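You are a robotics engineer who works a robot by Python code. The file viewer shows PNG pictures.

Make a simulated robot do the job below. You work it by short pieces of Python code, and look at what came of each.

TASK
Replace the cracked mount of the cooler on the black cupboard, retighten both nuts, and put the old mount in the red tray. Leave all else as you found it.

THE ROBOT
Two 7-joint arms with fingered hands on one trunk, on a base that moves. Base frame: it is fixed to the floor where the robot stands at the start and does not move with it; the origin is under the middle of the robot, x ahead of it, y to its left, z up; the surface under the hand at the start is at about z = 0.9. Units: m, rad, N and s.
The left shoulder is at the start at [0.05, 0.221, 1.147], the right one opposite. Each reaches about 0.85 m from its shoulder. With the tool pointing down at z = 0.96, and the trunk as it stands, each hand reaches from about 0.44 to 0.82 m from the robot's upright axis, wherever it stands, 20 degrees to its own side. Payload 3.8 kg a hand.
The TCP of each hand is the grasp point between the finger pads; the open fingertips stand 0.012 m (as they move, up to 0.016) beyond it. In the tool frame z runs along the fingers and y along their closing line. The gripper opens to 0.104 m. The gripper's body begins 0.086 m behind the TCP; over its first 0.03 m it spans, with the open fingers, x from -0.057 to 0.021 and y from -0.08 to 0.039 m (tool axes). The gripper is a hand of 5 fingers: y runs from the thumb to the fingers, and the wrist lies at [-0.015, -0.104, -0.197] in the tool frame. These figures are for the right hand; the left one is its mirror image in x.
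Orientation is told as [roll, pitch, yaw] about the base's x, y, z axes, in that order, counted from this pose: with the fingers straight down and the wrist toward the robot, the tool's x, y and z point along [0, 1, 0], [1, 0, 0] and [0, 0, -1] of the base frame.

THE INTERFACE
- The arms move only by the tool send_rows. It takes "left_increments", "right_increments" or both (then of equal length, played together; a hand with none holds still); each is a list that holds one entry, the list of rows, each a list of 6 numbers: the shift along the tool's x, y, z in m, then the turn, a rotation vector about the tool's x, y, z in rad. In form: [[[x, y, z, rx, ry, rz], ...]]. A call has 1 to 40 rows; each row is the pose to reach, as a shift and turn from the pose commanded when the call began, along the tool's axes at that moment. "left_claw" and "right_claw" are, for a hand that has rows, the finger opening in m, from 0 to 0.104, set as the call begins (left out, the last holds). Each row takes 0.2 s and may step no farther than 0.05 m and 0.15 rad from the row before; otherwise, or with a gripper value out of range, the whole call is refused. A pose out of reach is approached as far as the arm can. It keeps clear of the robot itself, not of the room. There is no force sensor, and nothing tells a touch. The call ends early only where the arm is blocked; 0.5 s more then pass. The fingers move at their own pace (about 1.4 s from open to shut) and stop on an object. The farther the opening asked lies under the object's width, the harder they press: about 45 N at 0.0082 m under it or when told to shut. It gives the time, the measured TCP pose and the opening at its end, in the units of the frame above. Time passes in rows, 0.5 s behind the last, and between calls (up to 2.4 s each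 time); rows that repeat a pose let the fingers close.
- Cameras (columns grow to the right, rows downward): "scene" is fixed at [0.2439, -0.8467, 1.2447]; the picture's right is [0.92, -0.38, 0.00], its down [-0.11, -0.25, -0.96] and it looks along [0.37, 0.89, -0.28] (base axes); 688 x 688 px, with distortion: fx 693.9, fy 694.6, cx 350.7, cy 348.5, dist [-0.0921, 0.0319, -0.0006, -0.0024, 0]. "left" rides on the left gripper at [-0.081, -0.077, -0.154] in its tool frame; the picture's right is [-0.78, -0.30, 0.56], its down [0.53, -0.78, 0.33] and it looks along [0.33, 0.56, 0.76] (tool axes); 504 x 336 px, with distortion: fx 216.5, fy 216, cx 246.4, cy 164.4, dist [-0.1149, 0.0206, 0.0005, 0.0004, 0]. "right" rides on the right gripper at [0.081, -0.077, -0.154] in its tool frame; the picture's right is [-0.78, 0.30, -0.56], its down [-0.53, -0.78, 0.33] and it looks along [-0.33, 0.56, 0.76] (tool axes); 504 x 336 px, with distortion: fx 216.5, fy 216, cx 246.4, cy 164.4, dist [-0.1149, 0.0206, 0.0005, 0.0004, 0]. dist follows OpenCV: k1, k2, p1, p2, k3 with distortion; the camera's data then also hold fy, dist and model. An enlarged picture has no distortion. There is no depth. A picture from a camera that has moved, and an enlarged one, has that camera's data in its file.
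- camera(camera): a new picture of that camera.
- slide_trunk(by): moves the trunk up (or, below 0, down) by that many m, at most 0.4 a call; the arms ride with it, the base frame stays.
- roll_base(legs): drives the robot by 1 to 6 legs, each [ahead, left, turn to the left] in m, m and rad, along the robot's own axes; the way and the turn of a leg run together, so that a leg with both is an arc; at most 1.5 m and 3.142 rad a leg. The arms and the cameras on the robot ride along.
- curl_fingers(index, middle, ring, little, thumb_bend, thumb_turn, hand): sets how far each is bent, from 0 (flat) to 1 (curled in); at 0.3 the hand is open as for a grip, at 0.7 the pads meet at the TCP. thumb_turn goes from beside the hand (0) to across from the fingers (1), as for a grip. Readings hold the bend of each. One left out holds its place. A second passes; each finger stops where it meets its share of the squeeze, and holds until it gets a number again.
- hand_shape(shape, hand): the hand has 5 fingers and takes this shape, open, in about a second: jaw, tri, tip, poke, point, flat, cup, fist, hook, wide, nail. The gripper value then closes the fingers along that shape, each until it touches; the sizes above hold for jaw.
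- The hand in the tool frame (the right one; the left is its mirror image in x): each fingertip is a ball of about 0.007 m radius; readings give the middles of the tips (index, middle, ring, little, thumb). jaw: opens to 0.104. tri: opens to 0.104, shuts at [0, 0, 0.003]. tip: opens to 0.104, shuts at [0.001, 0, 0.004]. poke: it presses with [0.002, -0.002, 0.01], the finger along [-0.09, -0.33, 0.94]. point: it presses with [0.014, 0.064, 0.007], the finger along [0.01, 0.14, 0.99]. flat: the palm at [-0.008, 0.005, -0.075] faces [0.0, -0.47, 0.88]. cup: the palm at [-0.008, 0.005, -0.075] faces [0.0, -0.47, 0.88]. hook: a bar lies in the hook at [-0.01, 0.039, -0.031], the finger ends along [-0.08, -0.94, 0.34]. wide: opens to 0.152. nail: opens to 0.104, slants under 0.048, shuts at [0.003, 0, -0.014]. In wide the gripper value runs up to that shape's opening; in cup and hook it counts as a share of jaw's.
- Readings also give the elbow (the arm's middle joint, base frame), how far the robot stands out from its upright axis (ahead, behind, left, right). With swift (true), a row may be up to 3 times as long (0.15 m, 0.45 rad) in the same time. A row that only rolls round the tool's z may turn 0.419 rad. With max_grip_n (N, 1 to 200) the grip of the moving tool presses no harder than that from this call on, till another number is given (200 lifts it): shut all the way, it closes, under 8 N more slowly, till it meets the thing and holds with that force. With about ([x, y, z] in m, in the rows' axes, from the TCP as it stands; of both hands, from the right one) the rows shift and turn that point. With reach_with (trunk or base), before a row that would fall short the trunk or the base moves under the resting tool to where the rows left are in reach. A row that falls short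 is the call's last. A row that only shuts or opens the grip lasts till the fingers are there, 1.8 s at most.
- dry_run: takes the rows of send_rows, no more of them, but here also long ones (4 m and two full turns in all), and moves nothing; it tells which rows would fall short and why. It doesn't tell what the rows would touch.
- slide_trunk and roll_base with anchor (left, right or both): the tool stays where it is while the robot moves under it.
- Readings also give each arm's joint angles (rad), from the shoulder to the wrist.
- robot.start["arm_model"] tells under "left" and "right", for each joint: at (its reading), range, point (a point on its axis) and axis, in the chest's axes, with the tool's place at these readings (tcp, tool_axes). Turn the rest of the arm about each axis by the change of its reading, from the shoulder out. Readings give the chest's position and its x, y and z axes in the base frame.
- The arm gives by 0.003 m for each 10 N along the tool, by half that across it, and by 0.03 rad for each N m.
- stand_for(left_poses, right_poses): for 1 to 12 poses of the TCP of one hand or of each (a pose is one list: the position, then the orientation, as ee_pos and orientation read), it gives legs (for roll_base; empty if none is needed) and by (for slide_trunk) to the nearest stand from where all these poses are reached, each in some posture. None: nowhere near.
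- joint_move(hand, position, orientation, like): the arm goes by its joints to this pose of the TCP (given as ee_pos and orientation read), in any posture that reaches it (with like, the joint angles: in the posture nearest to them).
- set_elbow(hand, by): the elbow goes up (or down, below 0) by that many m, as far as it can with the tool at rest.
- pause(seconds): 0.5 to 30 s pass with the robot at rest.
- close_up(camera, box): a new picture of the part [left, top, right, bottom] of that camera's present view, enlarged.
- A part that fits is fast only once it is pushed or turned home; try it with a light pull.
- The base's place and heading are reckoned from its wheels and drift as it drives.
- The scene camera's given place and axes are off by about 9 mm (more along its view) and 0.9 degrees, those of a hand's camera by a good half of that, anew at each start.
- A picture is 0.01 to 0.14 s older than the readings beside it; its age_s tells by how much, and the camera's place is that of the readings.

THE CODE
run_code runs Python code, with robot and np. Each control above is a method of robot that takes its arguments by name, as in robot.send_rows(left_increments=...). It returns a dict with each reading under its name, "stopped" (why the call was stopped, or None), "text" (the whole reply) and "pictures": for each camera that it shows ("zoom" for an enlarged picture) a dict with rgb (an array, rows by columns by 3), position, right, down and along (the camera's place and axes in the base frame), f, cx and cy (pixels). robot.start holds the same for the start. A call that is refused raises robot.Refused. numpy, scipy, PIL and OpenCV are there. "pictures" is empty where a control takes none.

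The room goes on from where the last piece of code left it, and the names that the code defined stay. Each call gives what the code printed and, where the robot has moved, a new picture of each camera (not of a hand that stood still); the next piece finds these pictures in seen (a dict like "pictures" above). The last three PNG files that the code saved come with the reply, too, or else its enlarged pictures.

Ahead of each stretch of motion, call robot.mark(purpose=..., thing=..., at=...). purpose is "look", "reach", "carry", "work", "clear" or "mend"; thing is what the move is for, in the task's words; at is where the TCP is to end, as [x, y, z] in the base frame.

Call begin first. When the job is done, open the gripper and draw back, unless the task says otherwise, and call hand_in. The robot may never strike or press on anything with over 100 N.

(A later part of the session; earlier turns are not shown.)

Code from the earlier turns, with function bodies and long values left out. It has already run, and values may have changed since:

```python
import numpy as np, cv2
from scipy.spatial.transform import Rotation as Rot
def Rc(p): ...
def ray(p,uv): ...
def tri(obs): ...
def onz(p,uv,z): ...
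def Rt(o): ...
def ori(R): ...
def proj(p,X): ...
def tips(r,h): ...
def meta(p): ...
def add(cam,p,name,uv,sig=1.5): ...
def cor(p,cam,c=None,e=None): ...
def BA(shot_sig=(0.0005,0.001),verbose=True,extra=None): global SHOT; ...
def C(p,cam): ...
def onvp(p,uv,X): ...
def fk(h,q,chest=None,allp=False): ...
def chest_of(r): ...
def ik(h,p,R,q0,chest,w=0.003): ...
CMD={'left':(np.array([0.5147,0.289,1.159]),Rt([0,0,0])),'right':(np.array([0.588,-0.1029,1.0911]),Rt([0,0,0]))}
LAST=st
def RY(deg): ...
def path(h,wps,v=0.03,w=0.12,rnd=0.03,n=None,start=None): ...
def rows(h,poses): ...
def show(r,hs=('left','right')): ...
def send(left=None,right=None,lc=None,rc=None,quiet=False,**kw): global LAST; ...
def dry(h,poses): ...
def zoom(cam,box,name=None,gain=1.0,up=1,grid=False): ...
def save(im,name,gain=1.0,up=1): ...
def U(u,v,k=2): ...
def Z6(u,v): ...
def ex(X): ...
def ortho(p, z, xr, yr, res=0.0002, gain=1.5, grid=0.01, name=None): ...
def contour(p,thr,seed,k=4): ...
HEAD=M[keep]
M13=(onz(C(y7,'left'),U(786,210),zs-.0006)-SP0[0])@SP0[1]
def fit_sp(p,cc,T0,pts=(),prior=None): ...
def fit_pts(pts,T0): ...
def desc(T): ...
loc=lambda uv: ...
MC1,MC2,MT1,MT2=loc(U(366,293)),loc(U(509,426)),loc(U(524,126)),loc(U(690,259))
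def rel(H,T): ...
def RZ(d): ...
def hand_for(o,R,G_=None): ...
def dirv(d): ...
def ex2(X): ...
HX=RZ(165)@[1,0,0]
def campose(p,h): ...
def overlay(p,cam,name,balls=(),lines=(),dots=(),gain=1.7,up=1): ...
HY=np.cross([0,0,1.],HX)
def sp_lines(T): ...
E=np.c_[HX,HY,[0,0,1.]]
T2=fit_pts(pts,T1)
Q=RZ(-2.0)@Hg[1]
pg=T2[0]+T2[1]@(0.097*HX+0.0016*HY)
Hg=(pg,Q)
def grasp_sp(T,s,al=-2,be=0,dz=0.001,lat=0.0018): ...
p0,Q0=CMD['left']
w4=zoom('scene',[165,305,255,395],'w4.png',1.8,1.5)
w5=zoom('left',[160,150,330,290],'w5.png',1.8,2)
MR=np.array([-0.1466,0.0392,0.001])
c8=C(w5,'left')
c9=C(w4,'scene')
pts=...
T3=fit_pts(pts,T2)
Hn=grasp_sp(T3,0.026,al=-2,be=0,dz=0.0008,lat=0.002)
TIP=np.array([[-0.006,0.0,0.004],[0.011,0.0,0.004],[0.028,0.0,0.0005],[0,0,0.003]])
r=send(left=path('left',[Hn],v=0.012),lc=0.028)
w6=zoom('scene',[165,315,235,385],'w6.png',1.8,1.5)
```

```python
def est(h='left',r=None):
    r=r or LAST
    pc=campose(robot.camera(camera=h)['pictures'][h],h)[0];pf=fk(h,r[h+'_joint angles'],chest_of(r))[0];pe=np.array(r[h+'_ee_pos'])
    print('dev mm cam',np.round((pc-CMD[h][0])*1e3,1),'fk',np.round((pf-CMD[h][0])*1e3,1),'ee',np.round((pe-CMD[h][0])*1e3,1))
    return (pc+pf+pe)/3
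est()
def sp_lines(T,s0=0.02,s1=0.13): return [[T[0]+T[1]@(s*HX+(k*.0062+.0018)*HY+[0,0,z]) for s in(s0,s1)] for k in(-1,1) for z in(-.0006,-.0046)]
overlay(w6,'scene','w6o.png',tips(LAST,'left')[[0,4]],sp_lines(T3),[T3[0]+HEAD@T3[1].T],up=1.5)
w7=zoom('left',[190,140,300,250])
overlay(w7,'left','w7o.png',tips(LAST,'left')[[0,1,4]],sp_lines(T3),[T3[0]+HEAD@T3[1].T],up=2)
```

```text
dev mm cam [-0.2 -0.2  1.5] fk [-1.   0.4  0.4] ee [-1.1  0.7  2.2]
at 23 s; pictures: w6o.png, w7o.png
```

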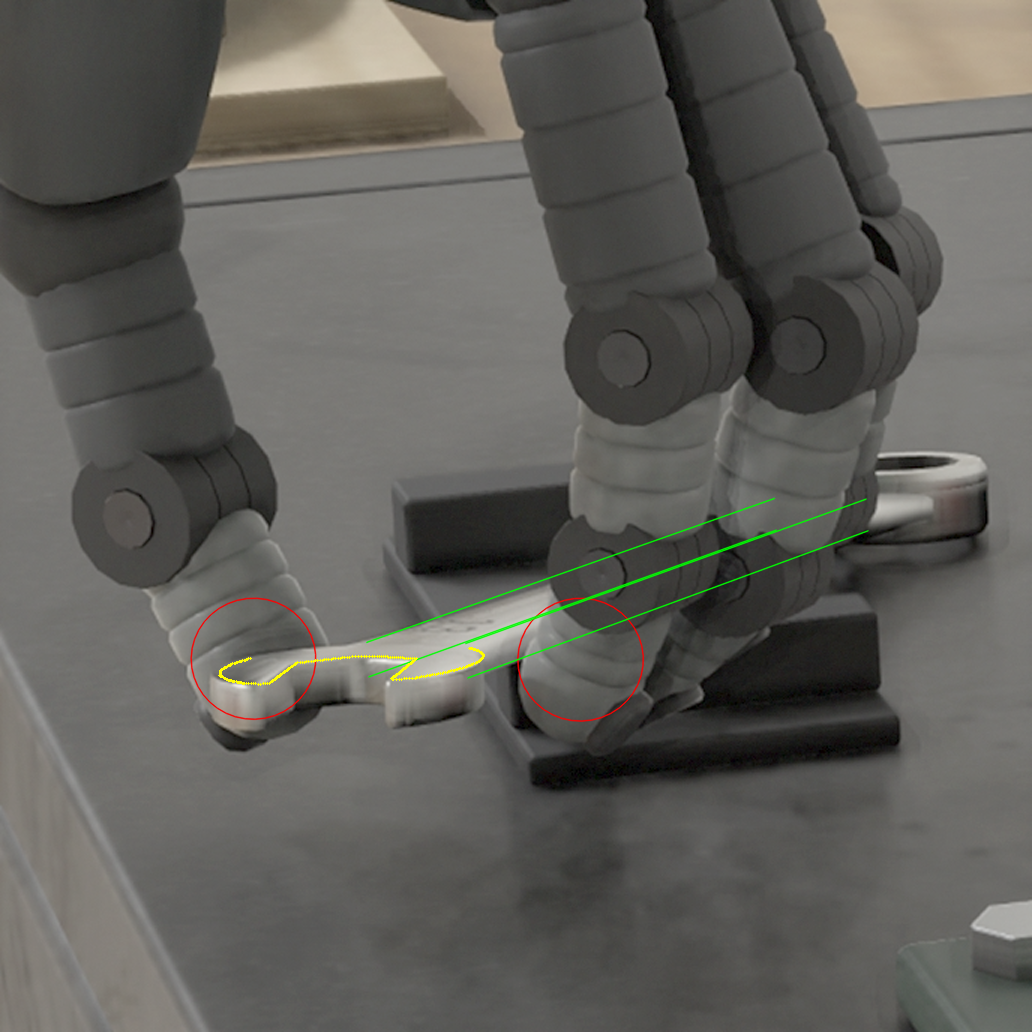

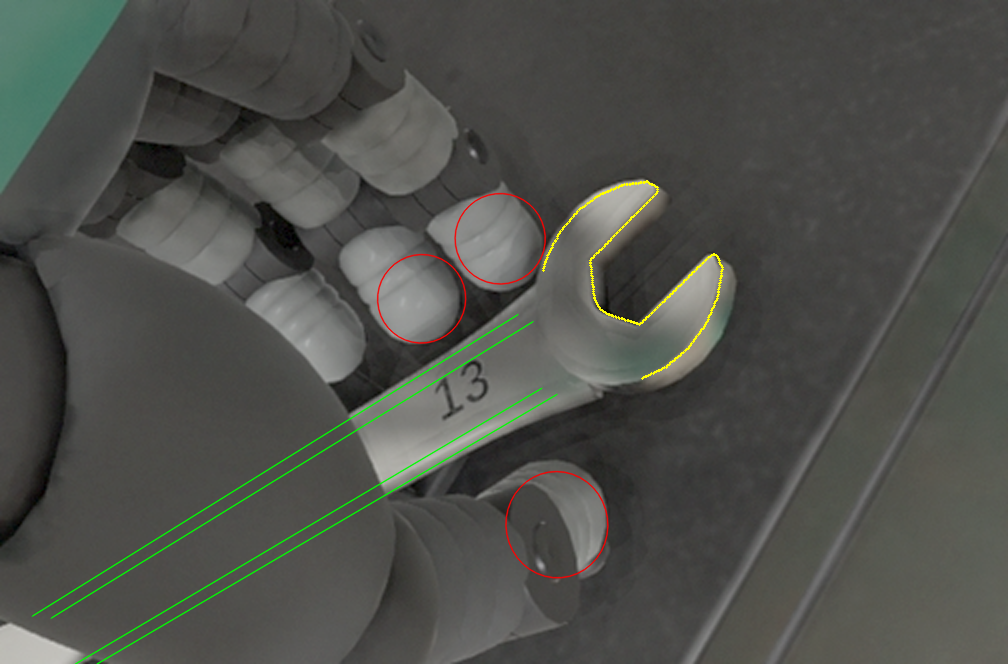

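```python
r=send(left=[CMD['left']],lc=0.011,max_grip_n=12)
print(r['left_fingertips'],r['left_bend']);est()
w8=zoom('scene',[165,315,235,385])
overlay(w8,'scene','w8o.png',[],[],[T3[0]+HEAD@T3[1].T],up=1.5)
w9=zoom('left',[190,140,300,250])
overlay(w9,'left','w9o.png',[],[],[T3[0]+HEAD@T3[1].T],up=2)
```

```text
t=24.7 left pos [0.4411 0.2694 0.9239] dev mm [-1.   0.8  2.2] ori [ -7.   -5.7 -36.8] dev mrad [-3. -1. -2.] w 0.0117 q [0.377, 1.649, -0.405, 2.129, 1.822, -0.668, -0.223]
[[-0.0059, 0.0059, 0.0027], [0.0108, 0.0095, 0.0022], [0.027, 0.0098, 0.0], [0.0434, 0.0094, -0.0123], [-0.001, -0.0033, -0.0012]] [0.71, 0.69, 0.69, 0.69, 0.78, 1.0]
dev mm cam [-0.1 -0.1  1.5] fk [-0.9  0.4  0.3] ee [-1.   0.8  2.2]
at 25 s; pictures: scene, left, w8o.png, w9o.png
```

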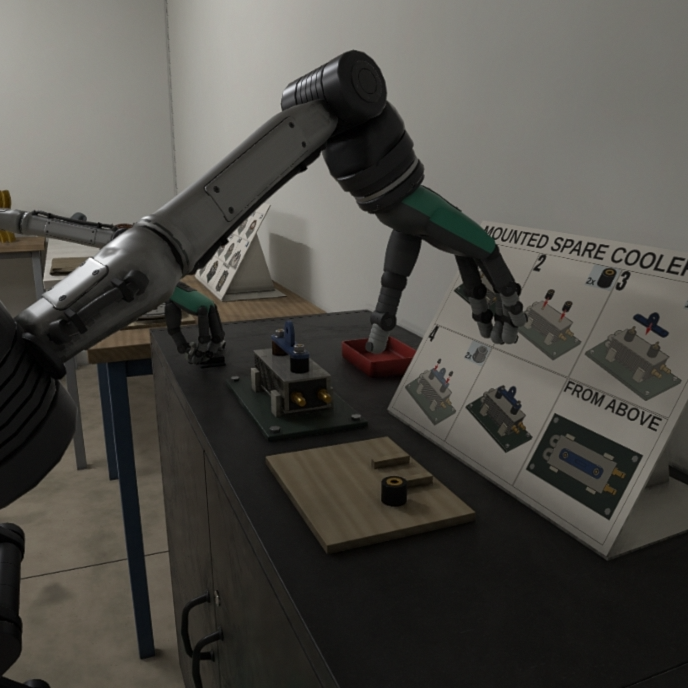

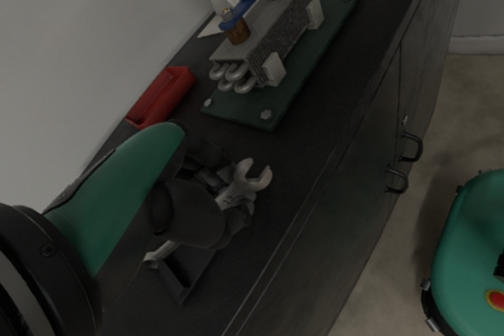

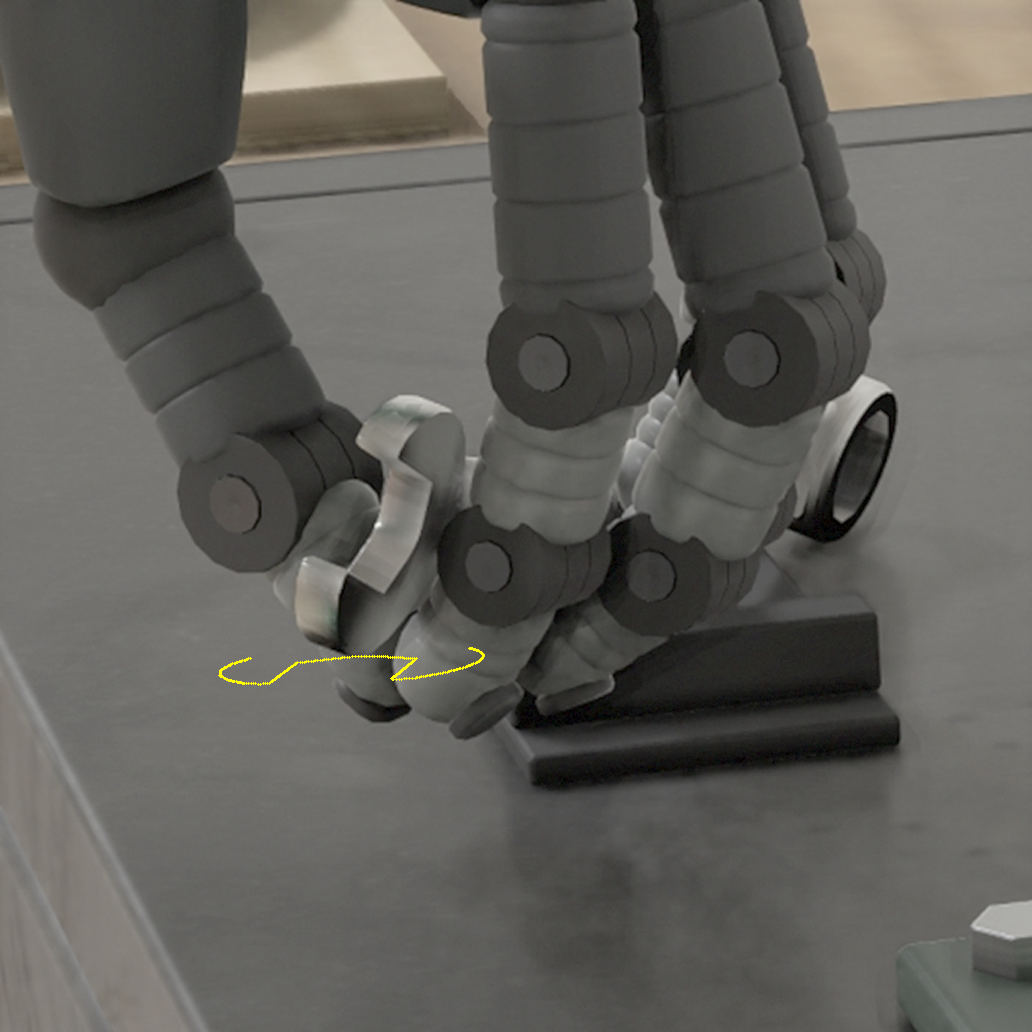

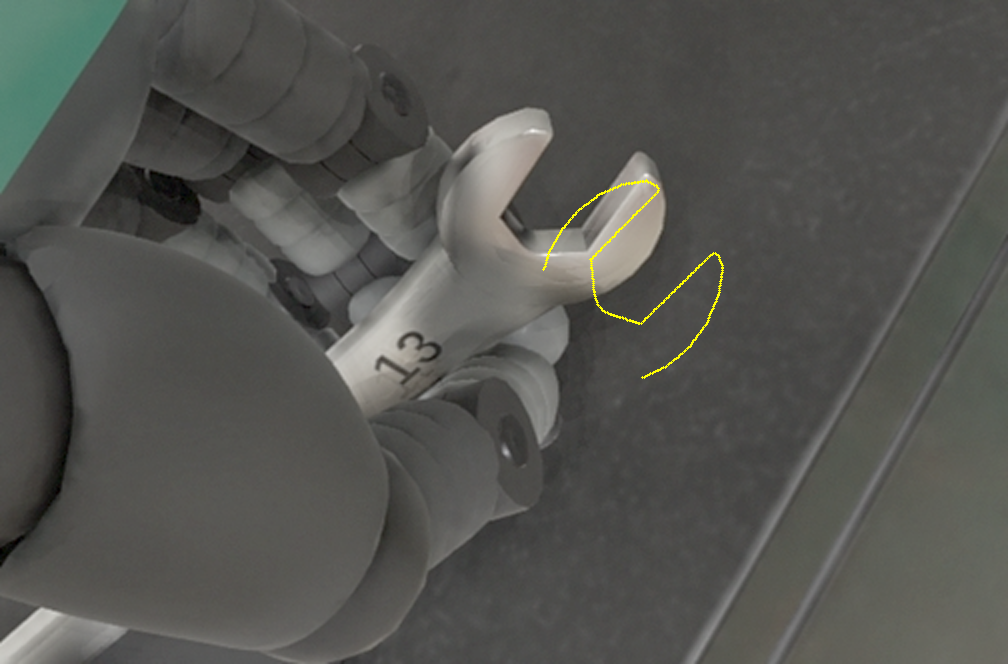

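```python
x1=zoom('left',[135,225,215,285],'x1.png',1.8,2)
c8=C(w9,'left');c9=C(w8,'scene')
pts=[(c8,MC1,U(500,216),1),(c8,MC2,U(586,254),1),(c8,M13,U(408,357),1),(c8,MT1,U(550,131),2),(c8,MT2,U(648,174),2),(c9,MT1,U(356,440,1.5),2),(c9,MT2,U(303,558,1.5),2),(c9,MR+[0,0,-0.007],U(865,465,1.5),2)]
T4=fit_pts(pts,(T3[0]+[0,0,.01],T3[1]@Rot.from_rotvec(-HX*1.0).as_matrix()));print(desc(T4),[np.round(proj(p,T4[0]+T4[1]@m)[0]-u,1) for p,m,u,s in pts])
def intool(T,H=None):
    H=H or CMD['left']
    n=H[1].T@T[1][:,2];e=H[1].T@T[1]@HX
    print('normal in tool',n,'tail dir',e)
    for s in (0.02,0.037,0.054,0.07,0.1,0.152):
        X=T[0]+T[1]@(s*HX+0.0018*HY+[0,0,-0.0026]);print(s,'world',X,'tool',H[1].T@(X-H[0]))
intool(T4)
overlay(w8,'scene','w8o.png',[],sp_lines(T4),[T4[0]+HEAD@T4[1].T],up=1.5)
overlay(w9,'left','w9o.png',[],sp_lines(T4),[T4[0]+HEAD@T4[1].T],up=2)
```

```text
centre [0.4307 0.248  0.9445] roll 68.5 pitch -26.7 mouth -117.1 [array([0.7, 1.4]), array([1.3, 0.2]), array([ 1.9, -0.4]), array([0.9, 2.7]), array([-0.2,  1.5]), array([ 4.4, -2.7]), array([ 2.6, -4.2]), array([ 0.7, -1.6])]
normal in tool [-0.0429 -0.9081 -0.4165] tail dir [ 0.9916 -0.0895  0.0929]
0.02 world [0.4425 0.2629 0.9376] tool [-0.0062  0.0052 -0.0148]
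0.037 world [0.4515 0.2769 0.9339] tool [ 0.0107  0.0037 -0.0132]
0.054 world [0.4604 0.2909 0.9302] tool [ 0.0275  0.0022 -0.0116]
0.07 world [0.4688 0.304  0.9267] tool [ 0.0434  0.0007 -0.0101]
0.1 world [0.4846 0.3286 0.9201] tool [ 0.0732 -0.0019 -0.0074]
0.152 world [0.512  0.3714 0.9087] tool [ 0.1247 -0.0066 -0.0025]
at 25 s; pictures: x1.png, w8o.png, w9o.png
```

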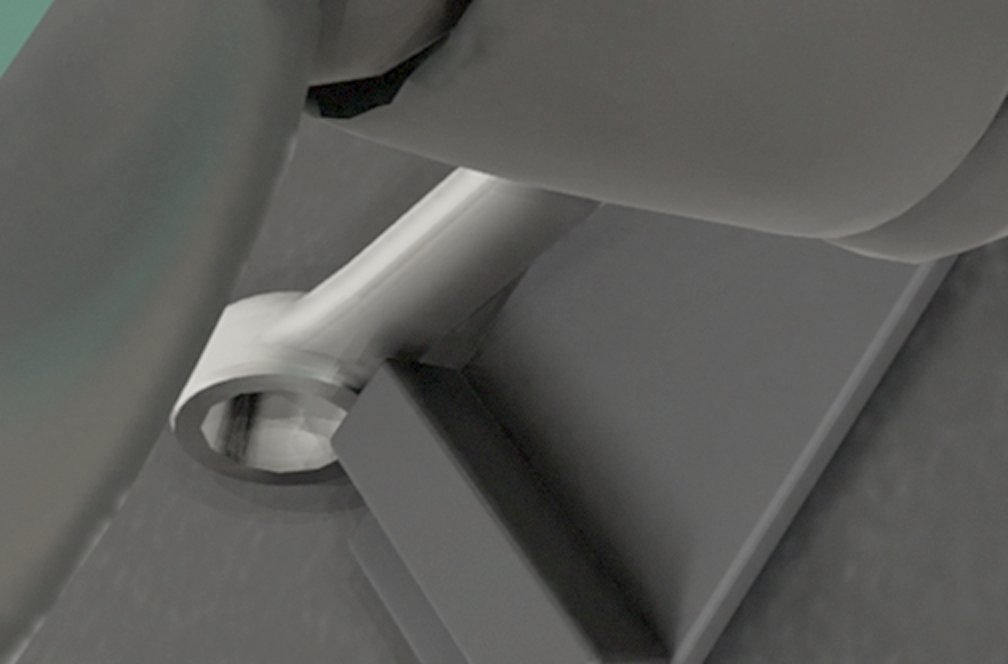

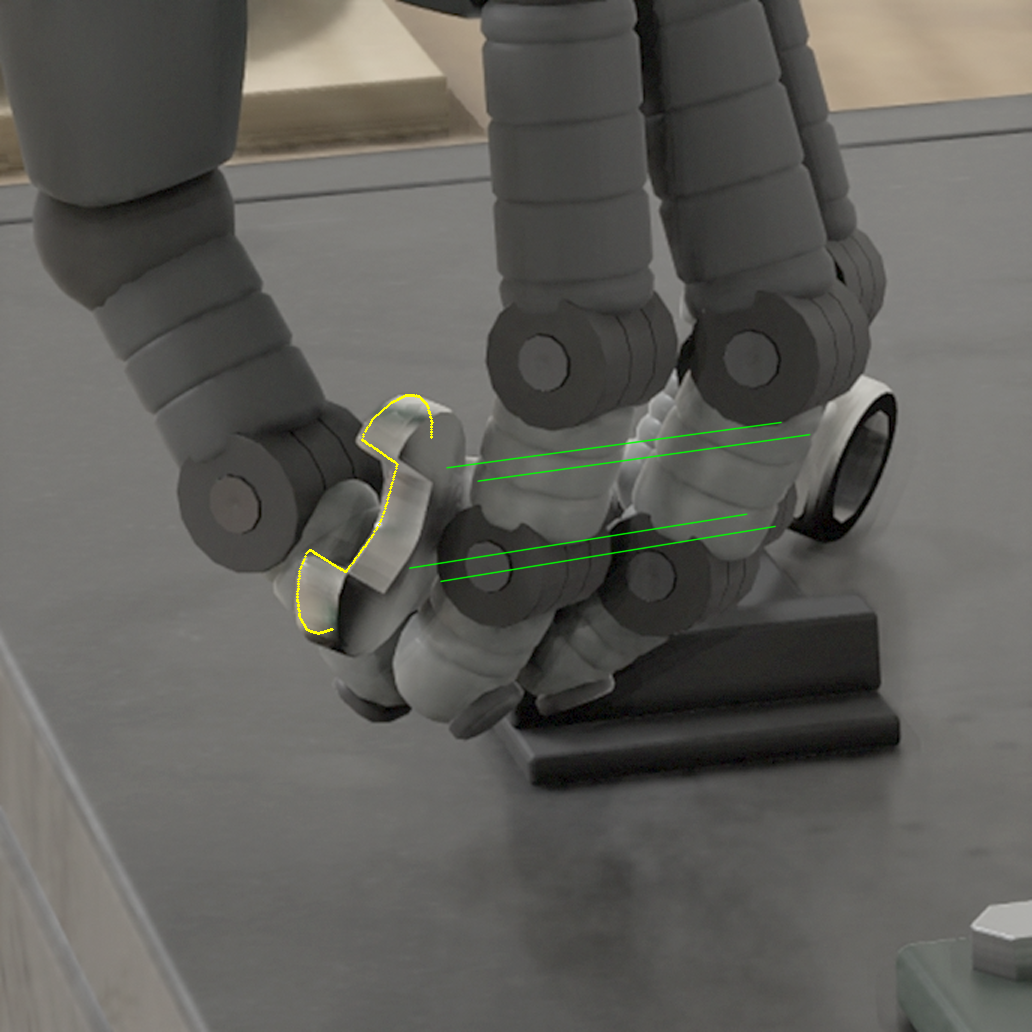

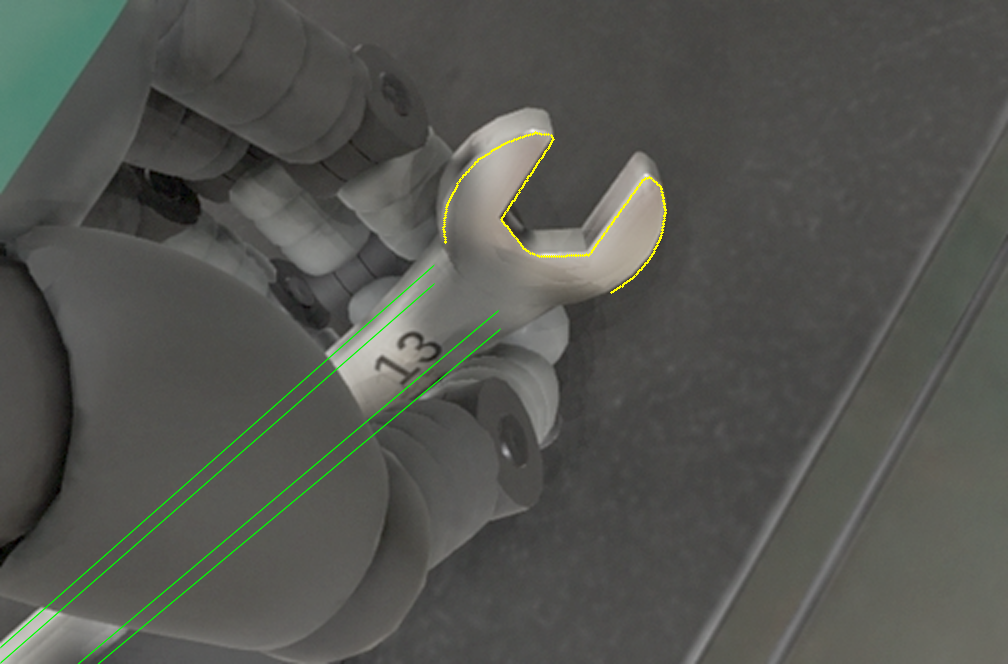

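```python
def curl(hand='left',**k):
    global LAST
    r=robot.curl_fingers(hand=hand,**k);LAST=r;show(r,[hand]);print(r[hand+'_fingertips'],r[hand+'_bend']);return r
r=curl(index=0.685,middle=0.685,ring=0.685,little=0.66,thumb_bend=0.65)
w8=zoom('scene',[165,315,235,385],'w8.png',1.8,1.5)
w9=zoom('left',[190,140,300,250],'w9.png',1.8,2)
```

```text
t=25.6 left pos [0.4411 0.2694 0.9241] dev mm [-1.   0.8  2.4] ori [ -7.   -5.8 -36.7] dev mrad [-4. -1. -1.] w 0.0117 q [0.377, 1.649, -0.405, 2.129, 1.822, -0.668, -0.223]
[[-0.0055, 0.0103, 0.0049], [0.011, 0.0091, 0.004], [0.0278, 0.0098, 0.0005], [0.0415, 0.0142, -0.0125], [0.0006, -0.0156, 0.0028]] [0.67, 0.68, 0.69, 0.67, 0.64, 1.0]
at 26 s; pictures: scene, w8.png, w9.png
```

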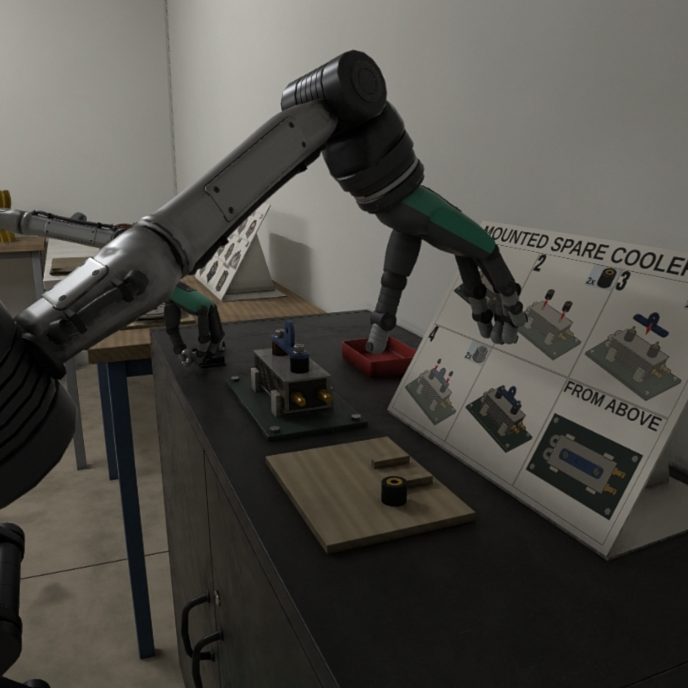

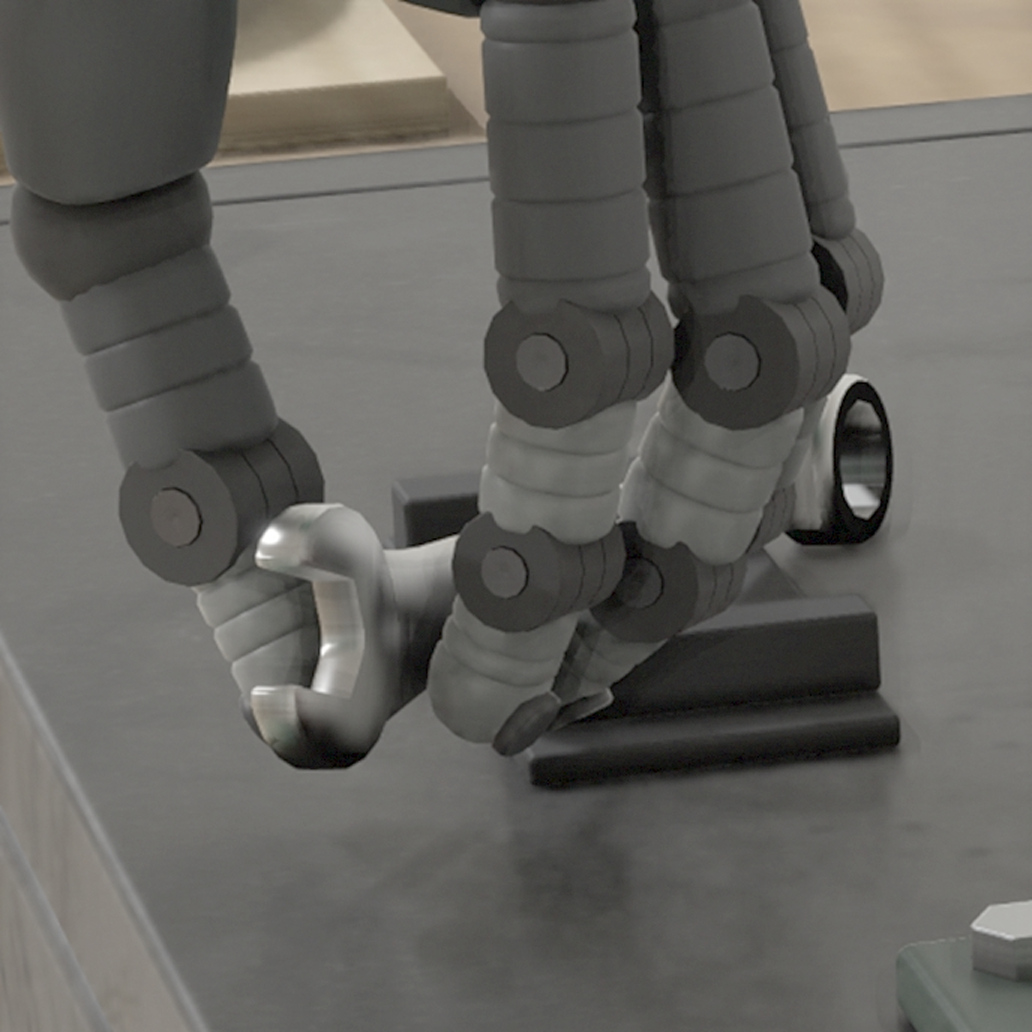

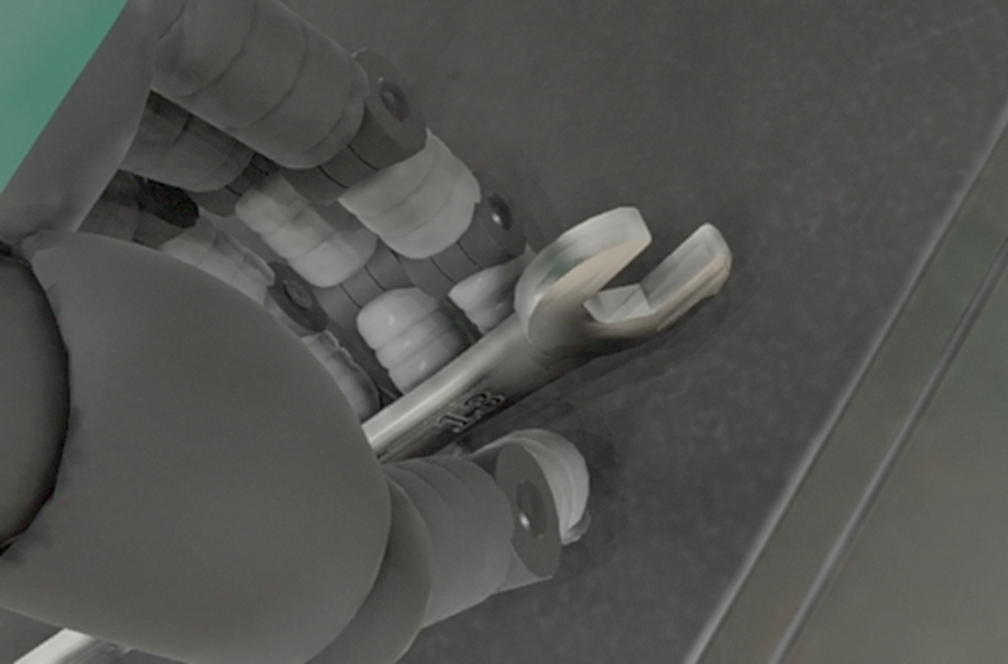

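```python
x1=zoom('left',[135,225,215,285],'x1.png',1.8,2)
x2=zoom('scene',[178,335,232,375],'x2.png',1.8,1.5)
x3=zoom('left',[235,165,298,207],'x3.png',1.8,2)
```

```text
at 26 s; pictures: x1.png, x2.png, x3.png
```

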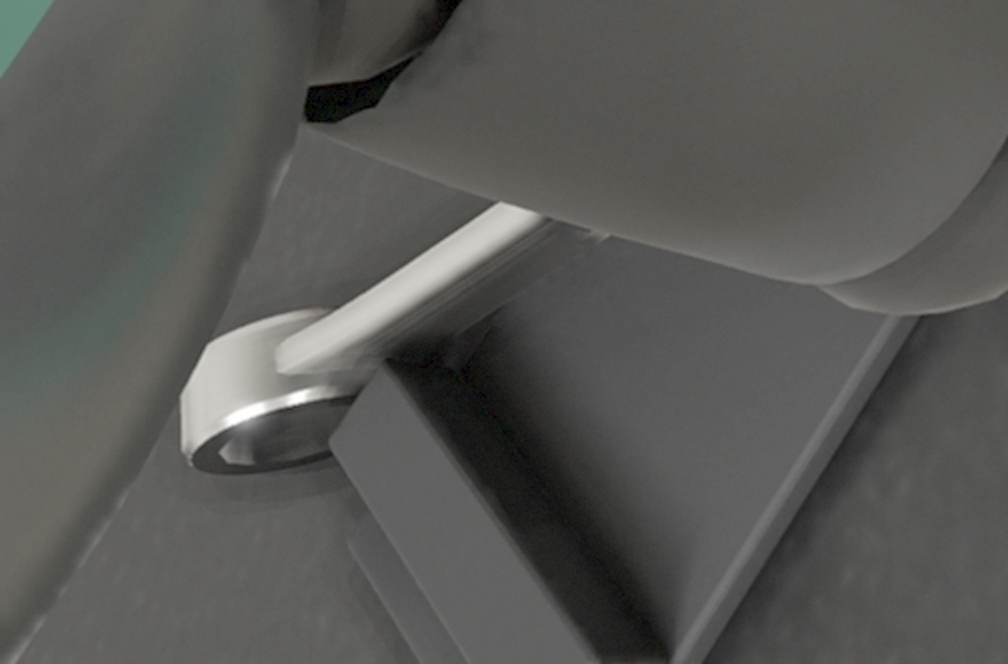

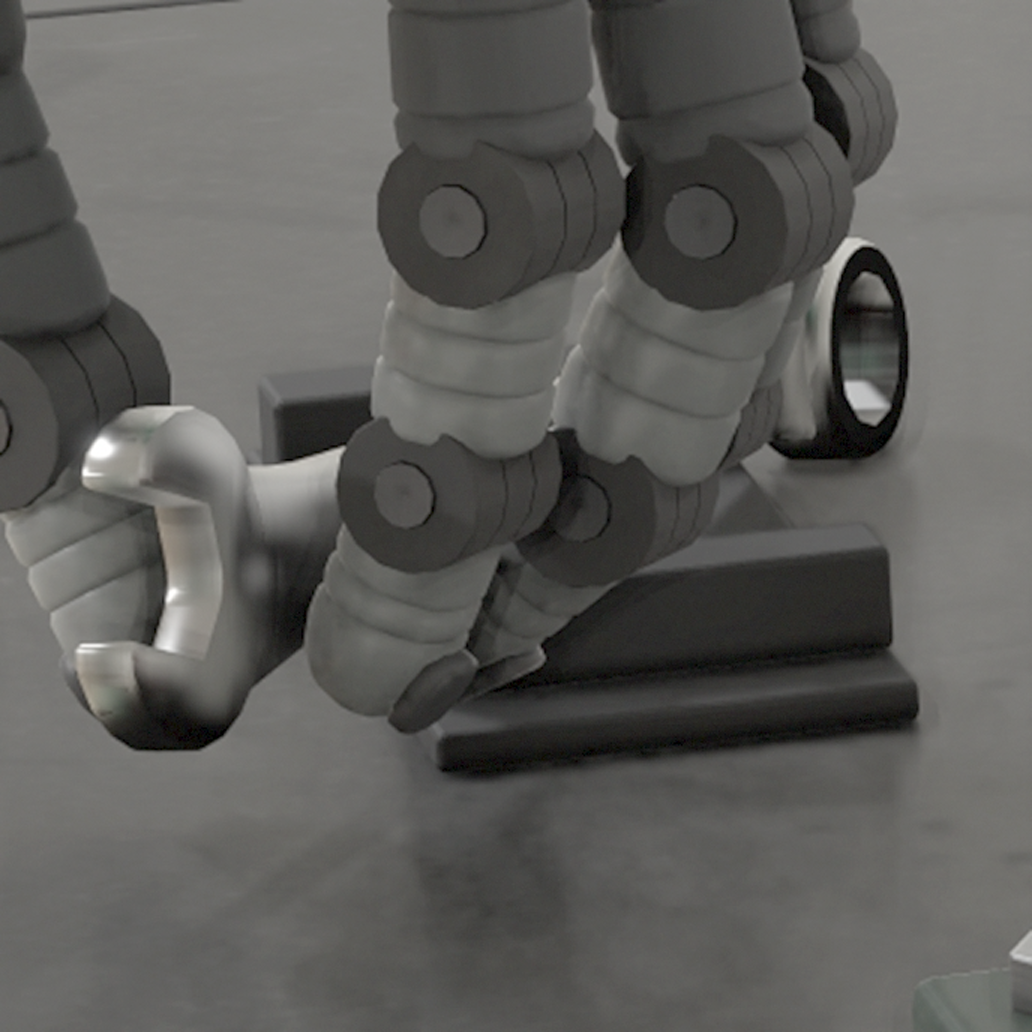

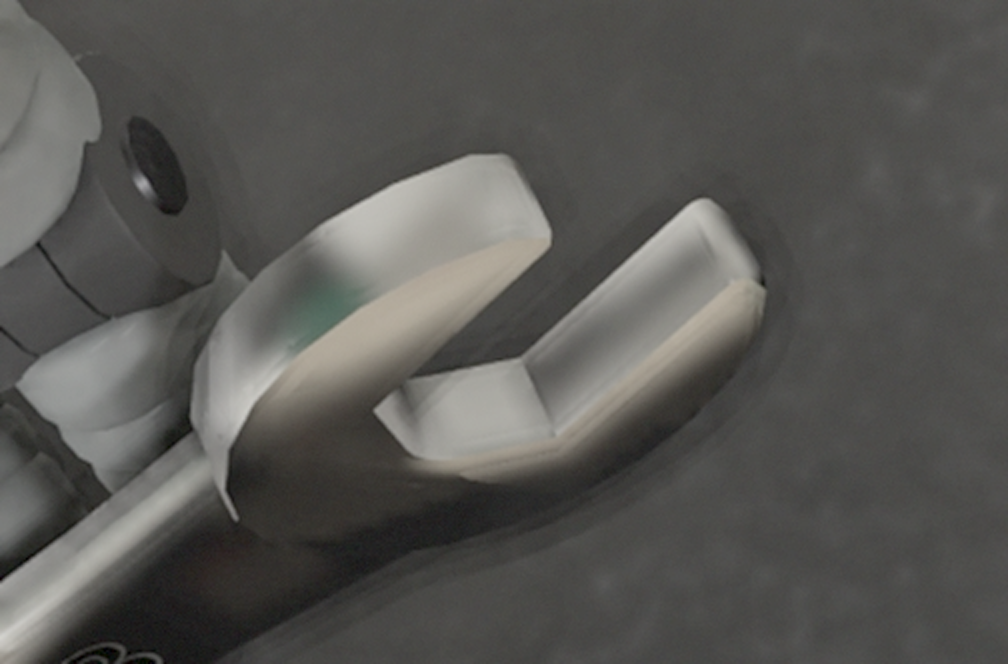

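```python
ca,cb,cs=C(x3,'left'),C(x1,'left'),C(x2,'scene')
pts=[(ca,MC1,U(373,410),1.5),(ca,MC2,U(555,436),1.5),(ca,MT1,U(551,243),2),(ca,MT2,U(738,281),2),(C(w9,'left'),M13,U(472,411),1),(cb,MR,U(289,432),4),(cs,MT1,U(84,483,1.5),2),(cs,MT2,U(77,646,1.5),2),(cs,MC1,U(156,508,1.5),3),(cs,MR+[0,0,-0.0075],U(869,350,1.5),2)]
T5=fit_pts(pts,(T4[0]-[0,0,.015],T4[1]@Rot.from_rotvec(-HX*0.4).as_matrix()));print(desc(T5),[np.round(proj(p,T5[0]+T5[1]@m)[0]-u,1) for p,m,u,s in pts])
intool(T5);print('normal',T5[1][:,2],'tail',T5[1]@HX)
print('head thickness', np.linalg.norm(onvp(ca,U(523,358),T5[0]+T5[1]@MC2)-onvp(ca,U(555,436),T5[0]+T5[1]@MC2)))
def flat_grasp(T,s,dz=0.0035,pitch=None):
    e1=T[1]@HX;y=-T[1][:,2];y[2]=0;y/=np.linalg.norm(y);e1=e1-y*(e1@y);e1/=np.linalg.norm(e1)
    Q=np.c_[e1,y,np.cross(e1,y)]
    return T[0]+T[1]@(s*HX+0.0018*HY+[0,0,-0.0026])-dz*Q[:,2],Q
Hf=flat_grasp(T5,0.105);print(Hf[0],np.degrees(ori(Hf[1])))
TIP=np.array([[-0.006,0.0,0.004],[0.011,0.0,0.004],[0.028,0.0,0.0005],[0.043,0,-0.012],[0,0,0.003]])
for w in (0.017,0.0095): print(Hf[0]+(TIP+np.array([[0,w,0]]*4+[[0,-w,0]]))@Hf[1].T)
```

```text
centre [0.4235 0.2504 0.9303] roll 94.9 pitch -22.9 mouth -126.2 [array([2.5, 2.1]), array([1.5, 1.4]), array([-0.7,  1.5]), array([ 2.1, -0.4]), array([ 0.1, -1. ]), array([10.5, -4.7]), array([ 4.4, -3.5]), array([ 4.4, -2.7]), array([ 3.7, -3.3]), array([-0.4, -2.4])]
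normal in tool [-0.0436 -0.999  -0.0132] tail dir [ 0.9989 -0.0438  0.0156]
0.02 world [0.4369 0.2649 0.9259] tool [-0.0066 -0.0015 -0.0036]
0.037 world [0.4466 0.2787 0.9236] tool [ 0.0104 -0.0023 -0.0033]
0.054 world [0.4562 0.2925 0.9212] tool [ 0.0274 -0.003  -0.0031]
0.07 world [0.4653 0.3055 0.919 ] tool [ 0.0434 -0.0037 -0.0028]
0.1 world [0.4823 0.3298 0.9148] tool [ 0.0733 -0.005  -0.0024]
0.152 world [0.5118 0.3721 0.9076] tool [ 0.1253 -0.0073 -0.0015]
normal [-0.8235  0.5618 -0.0792] tail [ 0.5672  0.8118 -0.1388]
head thickness 0.007349630590472557
[0.4854 0.3343 0.9176] [ -7.9791   0.     -34.3018]
[[0.4958 0.3194 0.9145]
 [0.5053 0.3333 0.9121]
 [0.515  0.3476 0.9132]
 [0.5244 0.3613 0.9235]
 [0.4711 0.3435 0.9146]]
[[0.4896 0.3236 0.9145]
 [0.4991 0.3375 0.9121]
 [0.5088 0.3518 0.9132]
 [0.5182 0.3655 0.9235]
 [0.4773 0.3393 0.9146]]
at 26 s; pictures: none, as the robot has not moved
```

```python
Hf=(Hf[0]+[0,0,0.0007],Hf[1]);p0,Q0=CMD['left']
PL=path('left',[(p0+[0,0,0.016],Q0),(Hf[0]+[0,0,0.018],Hf[1]),Hf],v=0.014,rnd=0.008)
for p,Q in PL: print(p)
robot.mark(purpose='mend',thing='spanner',at=Hf[0].tolist())
r=send(left=PL,lc=0.021)
print(r['left_fingertips']);est()
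w8=zoom('scene',[175,320,245,385],'w8.png',1.8,1.5)
w9=zoom('left',[190,120,380,250],'w9.png',1.8,2)
```

```text
[0.4421 0.2686 0.9273]
[0.4434 0.2706 0.936 ]
[0.4497 0.2802 0.9375]
[0.457  0.2912 0.9373]
[0.4643 0.3023 0.937 ]
[0.4716 0.3134 0.9368]
[0.4789 0.3244 0.9365]
[0.4847 0.3332 0.9336]
[0.4854 0.3343 0.9238]
[0.4854 0.3343 0.9183]
t=28.1 left pos [0.4844 0.3367 0.9177] dev mm [-1.   2.4 -0.6] ori [ -7.8  -0.1 -34.5] dev mrad [ 2. -3. -3.] w 0.0209 q [0.51, 1.358, -0.347, 1.82, 1.702, -1.065, -0.307]
[[-0.0062, 0.0177, 0.0045], [0.0103, 0.0173, 0.0041], [0.0267, 0.0173, 0.0003], [0.0419, 0.0191, -0.0131], [0.0004, -0.0178, 0.0027]]
dev mm cam [-1.1  1.2  1.1] fk [-1.2  2.4 -0.8] ee [-1.   2.4 -0.6]
at 28 s; pictures: scene, left, w8.png, w9.png
```

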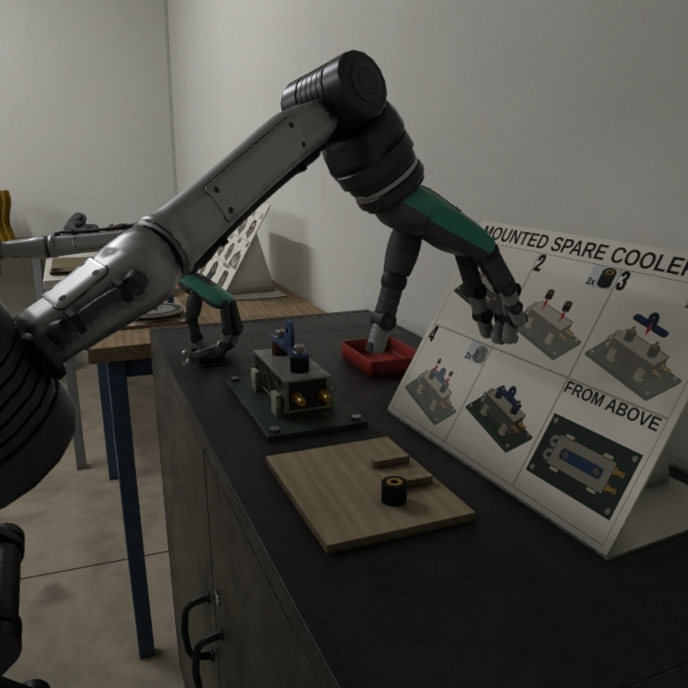

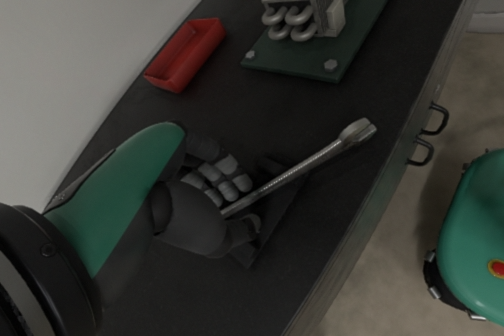

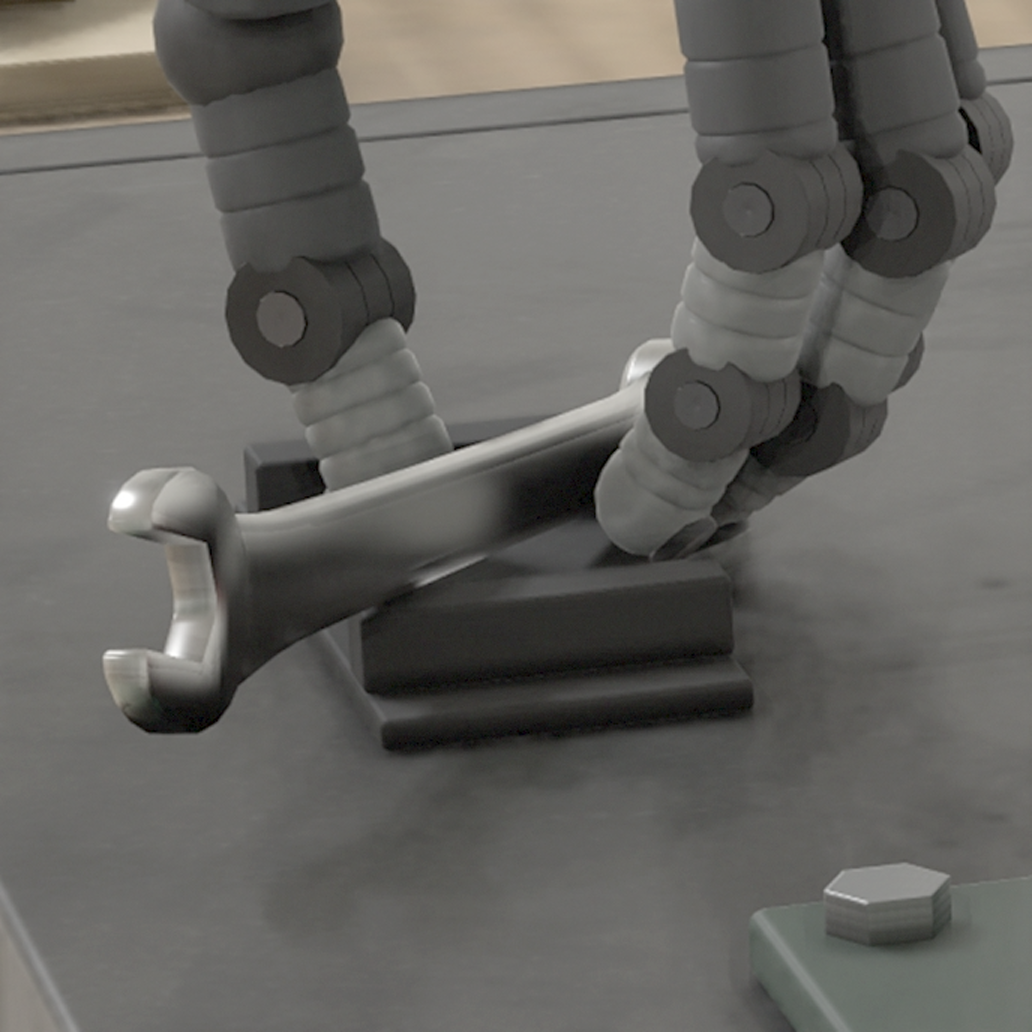

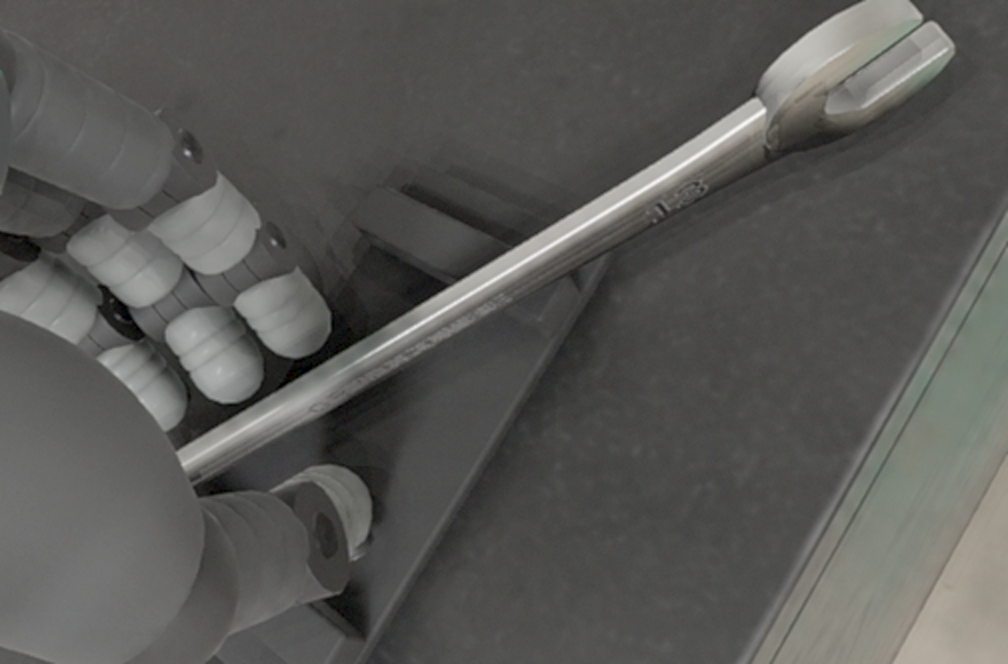

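```python
tp=CMD['left'][0]+np.array(LAST['left_fingertips'])@CMD['left'][1].T
overlay(w8,'scene','w8o.png',tp[[0,4]],sp_lines(T5),[T5[0]+HEAD@T5[1].T],up=1.5)
overlay(w9,'left','w9o.png',tips(LAST,'left')[[0,1,4]],sp_lines(T5),[T5[0]+HEAD@T5[1].T],up=2)
```

```text
at 28 s; pictures: w8o.png, w9o.png
```

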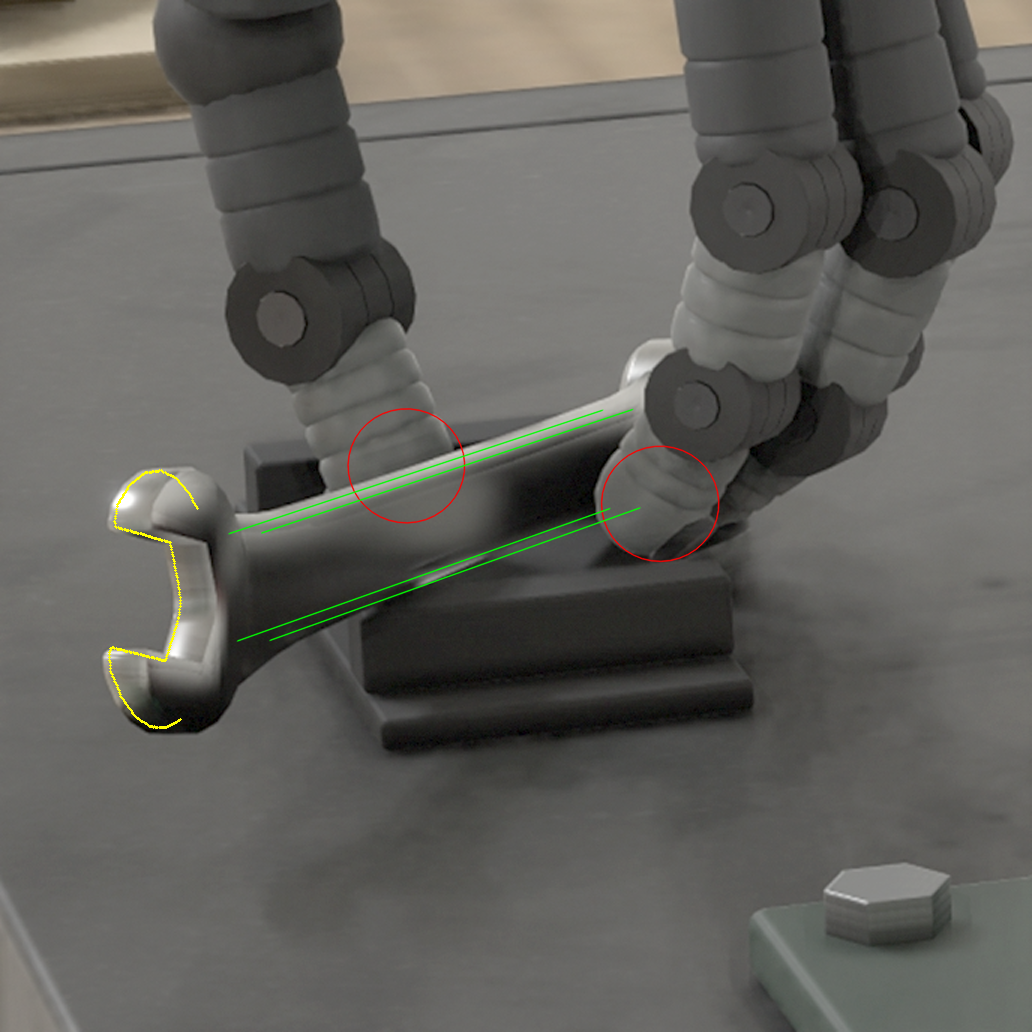

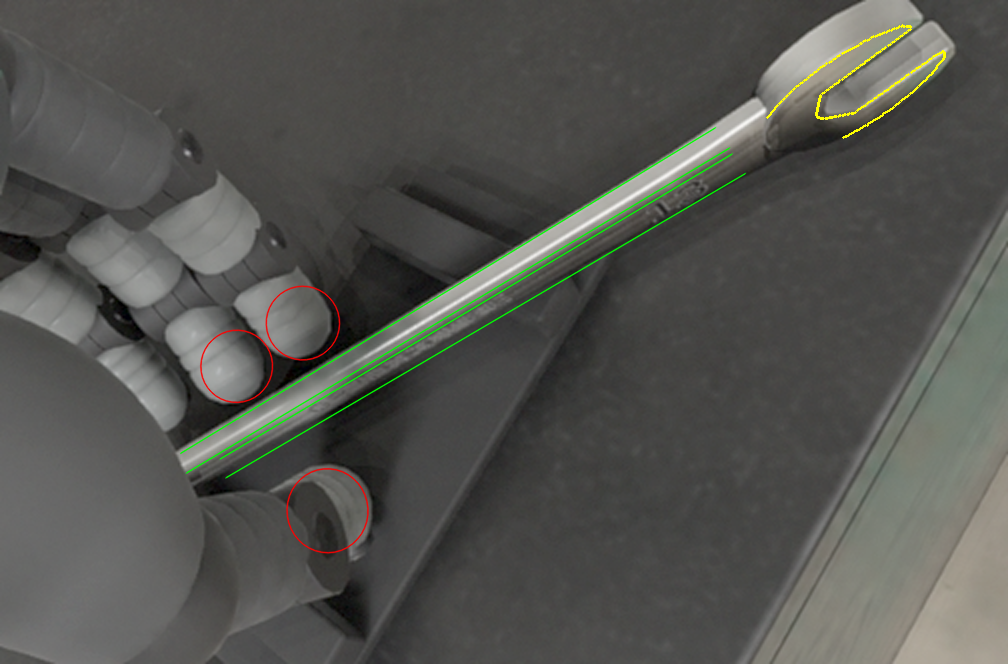

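```python
Hf=(Hf[0]+0.0018*Hf[1][:,1],Hf[1])
send(left=[Hf])
r=send(left=[Hf],lc=0.0,max_grip_n=25)
print(r['left_fingertips'],r['left_bend']);est()
w8=zoom('scene',[175,320,245,385],'w8.png',1.8,1.5)
w9=zoom('left',[190,100,390,250],'w9.png',1.8,2)
```

```text
t=28.7 left pos [0.4857 0.3348 0.9188] dev mm [-1.2  1.5  0.5] ori [ -7.8   0.1 -34.5] dev mrad [ 3. -1. -3.] w 0.0209 q [0.52, 1.347, -0.351, 1.819, 1.693, -1.072, -0.304]
t=30.1 left pos [0.4872 0.3338 0.9195] dev mm [0.3 0.5 1.2] ori [ -7.7  -0.2 -34.5] dev mrad [ 3. -5. -3.] w 0.0001 q [0.522, 1.346, -0.351, 1.819, 1.691, -1.072, -0.304]
[[-0.0062, 0.0066, 0.0037], [0.0108, 0.0065, 0.0046], [0.0274, 0.0057, -0.0003], [0.0426, 0.0047, -0.0123], [-0.0005, -0.008, 0.0028]] [0.7, 0.7, 0.7, 0.71, 0.7, 1.0]
dev mm cam [-0.3  0.4  0.5] fk [-0.6  1.   0. ] ee [0.3 0.5 1.2]
at 30 s; pictures: scene, left, w8.png, w9.png
```

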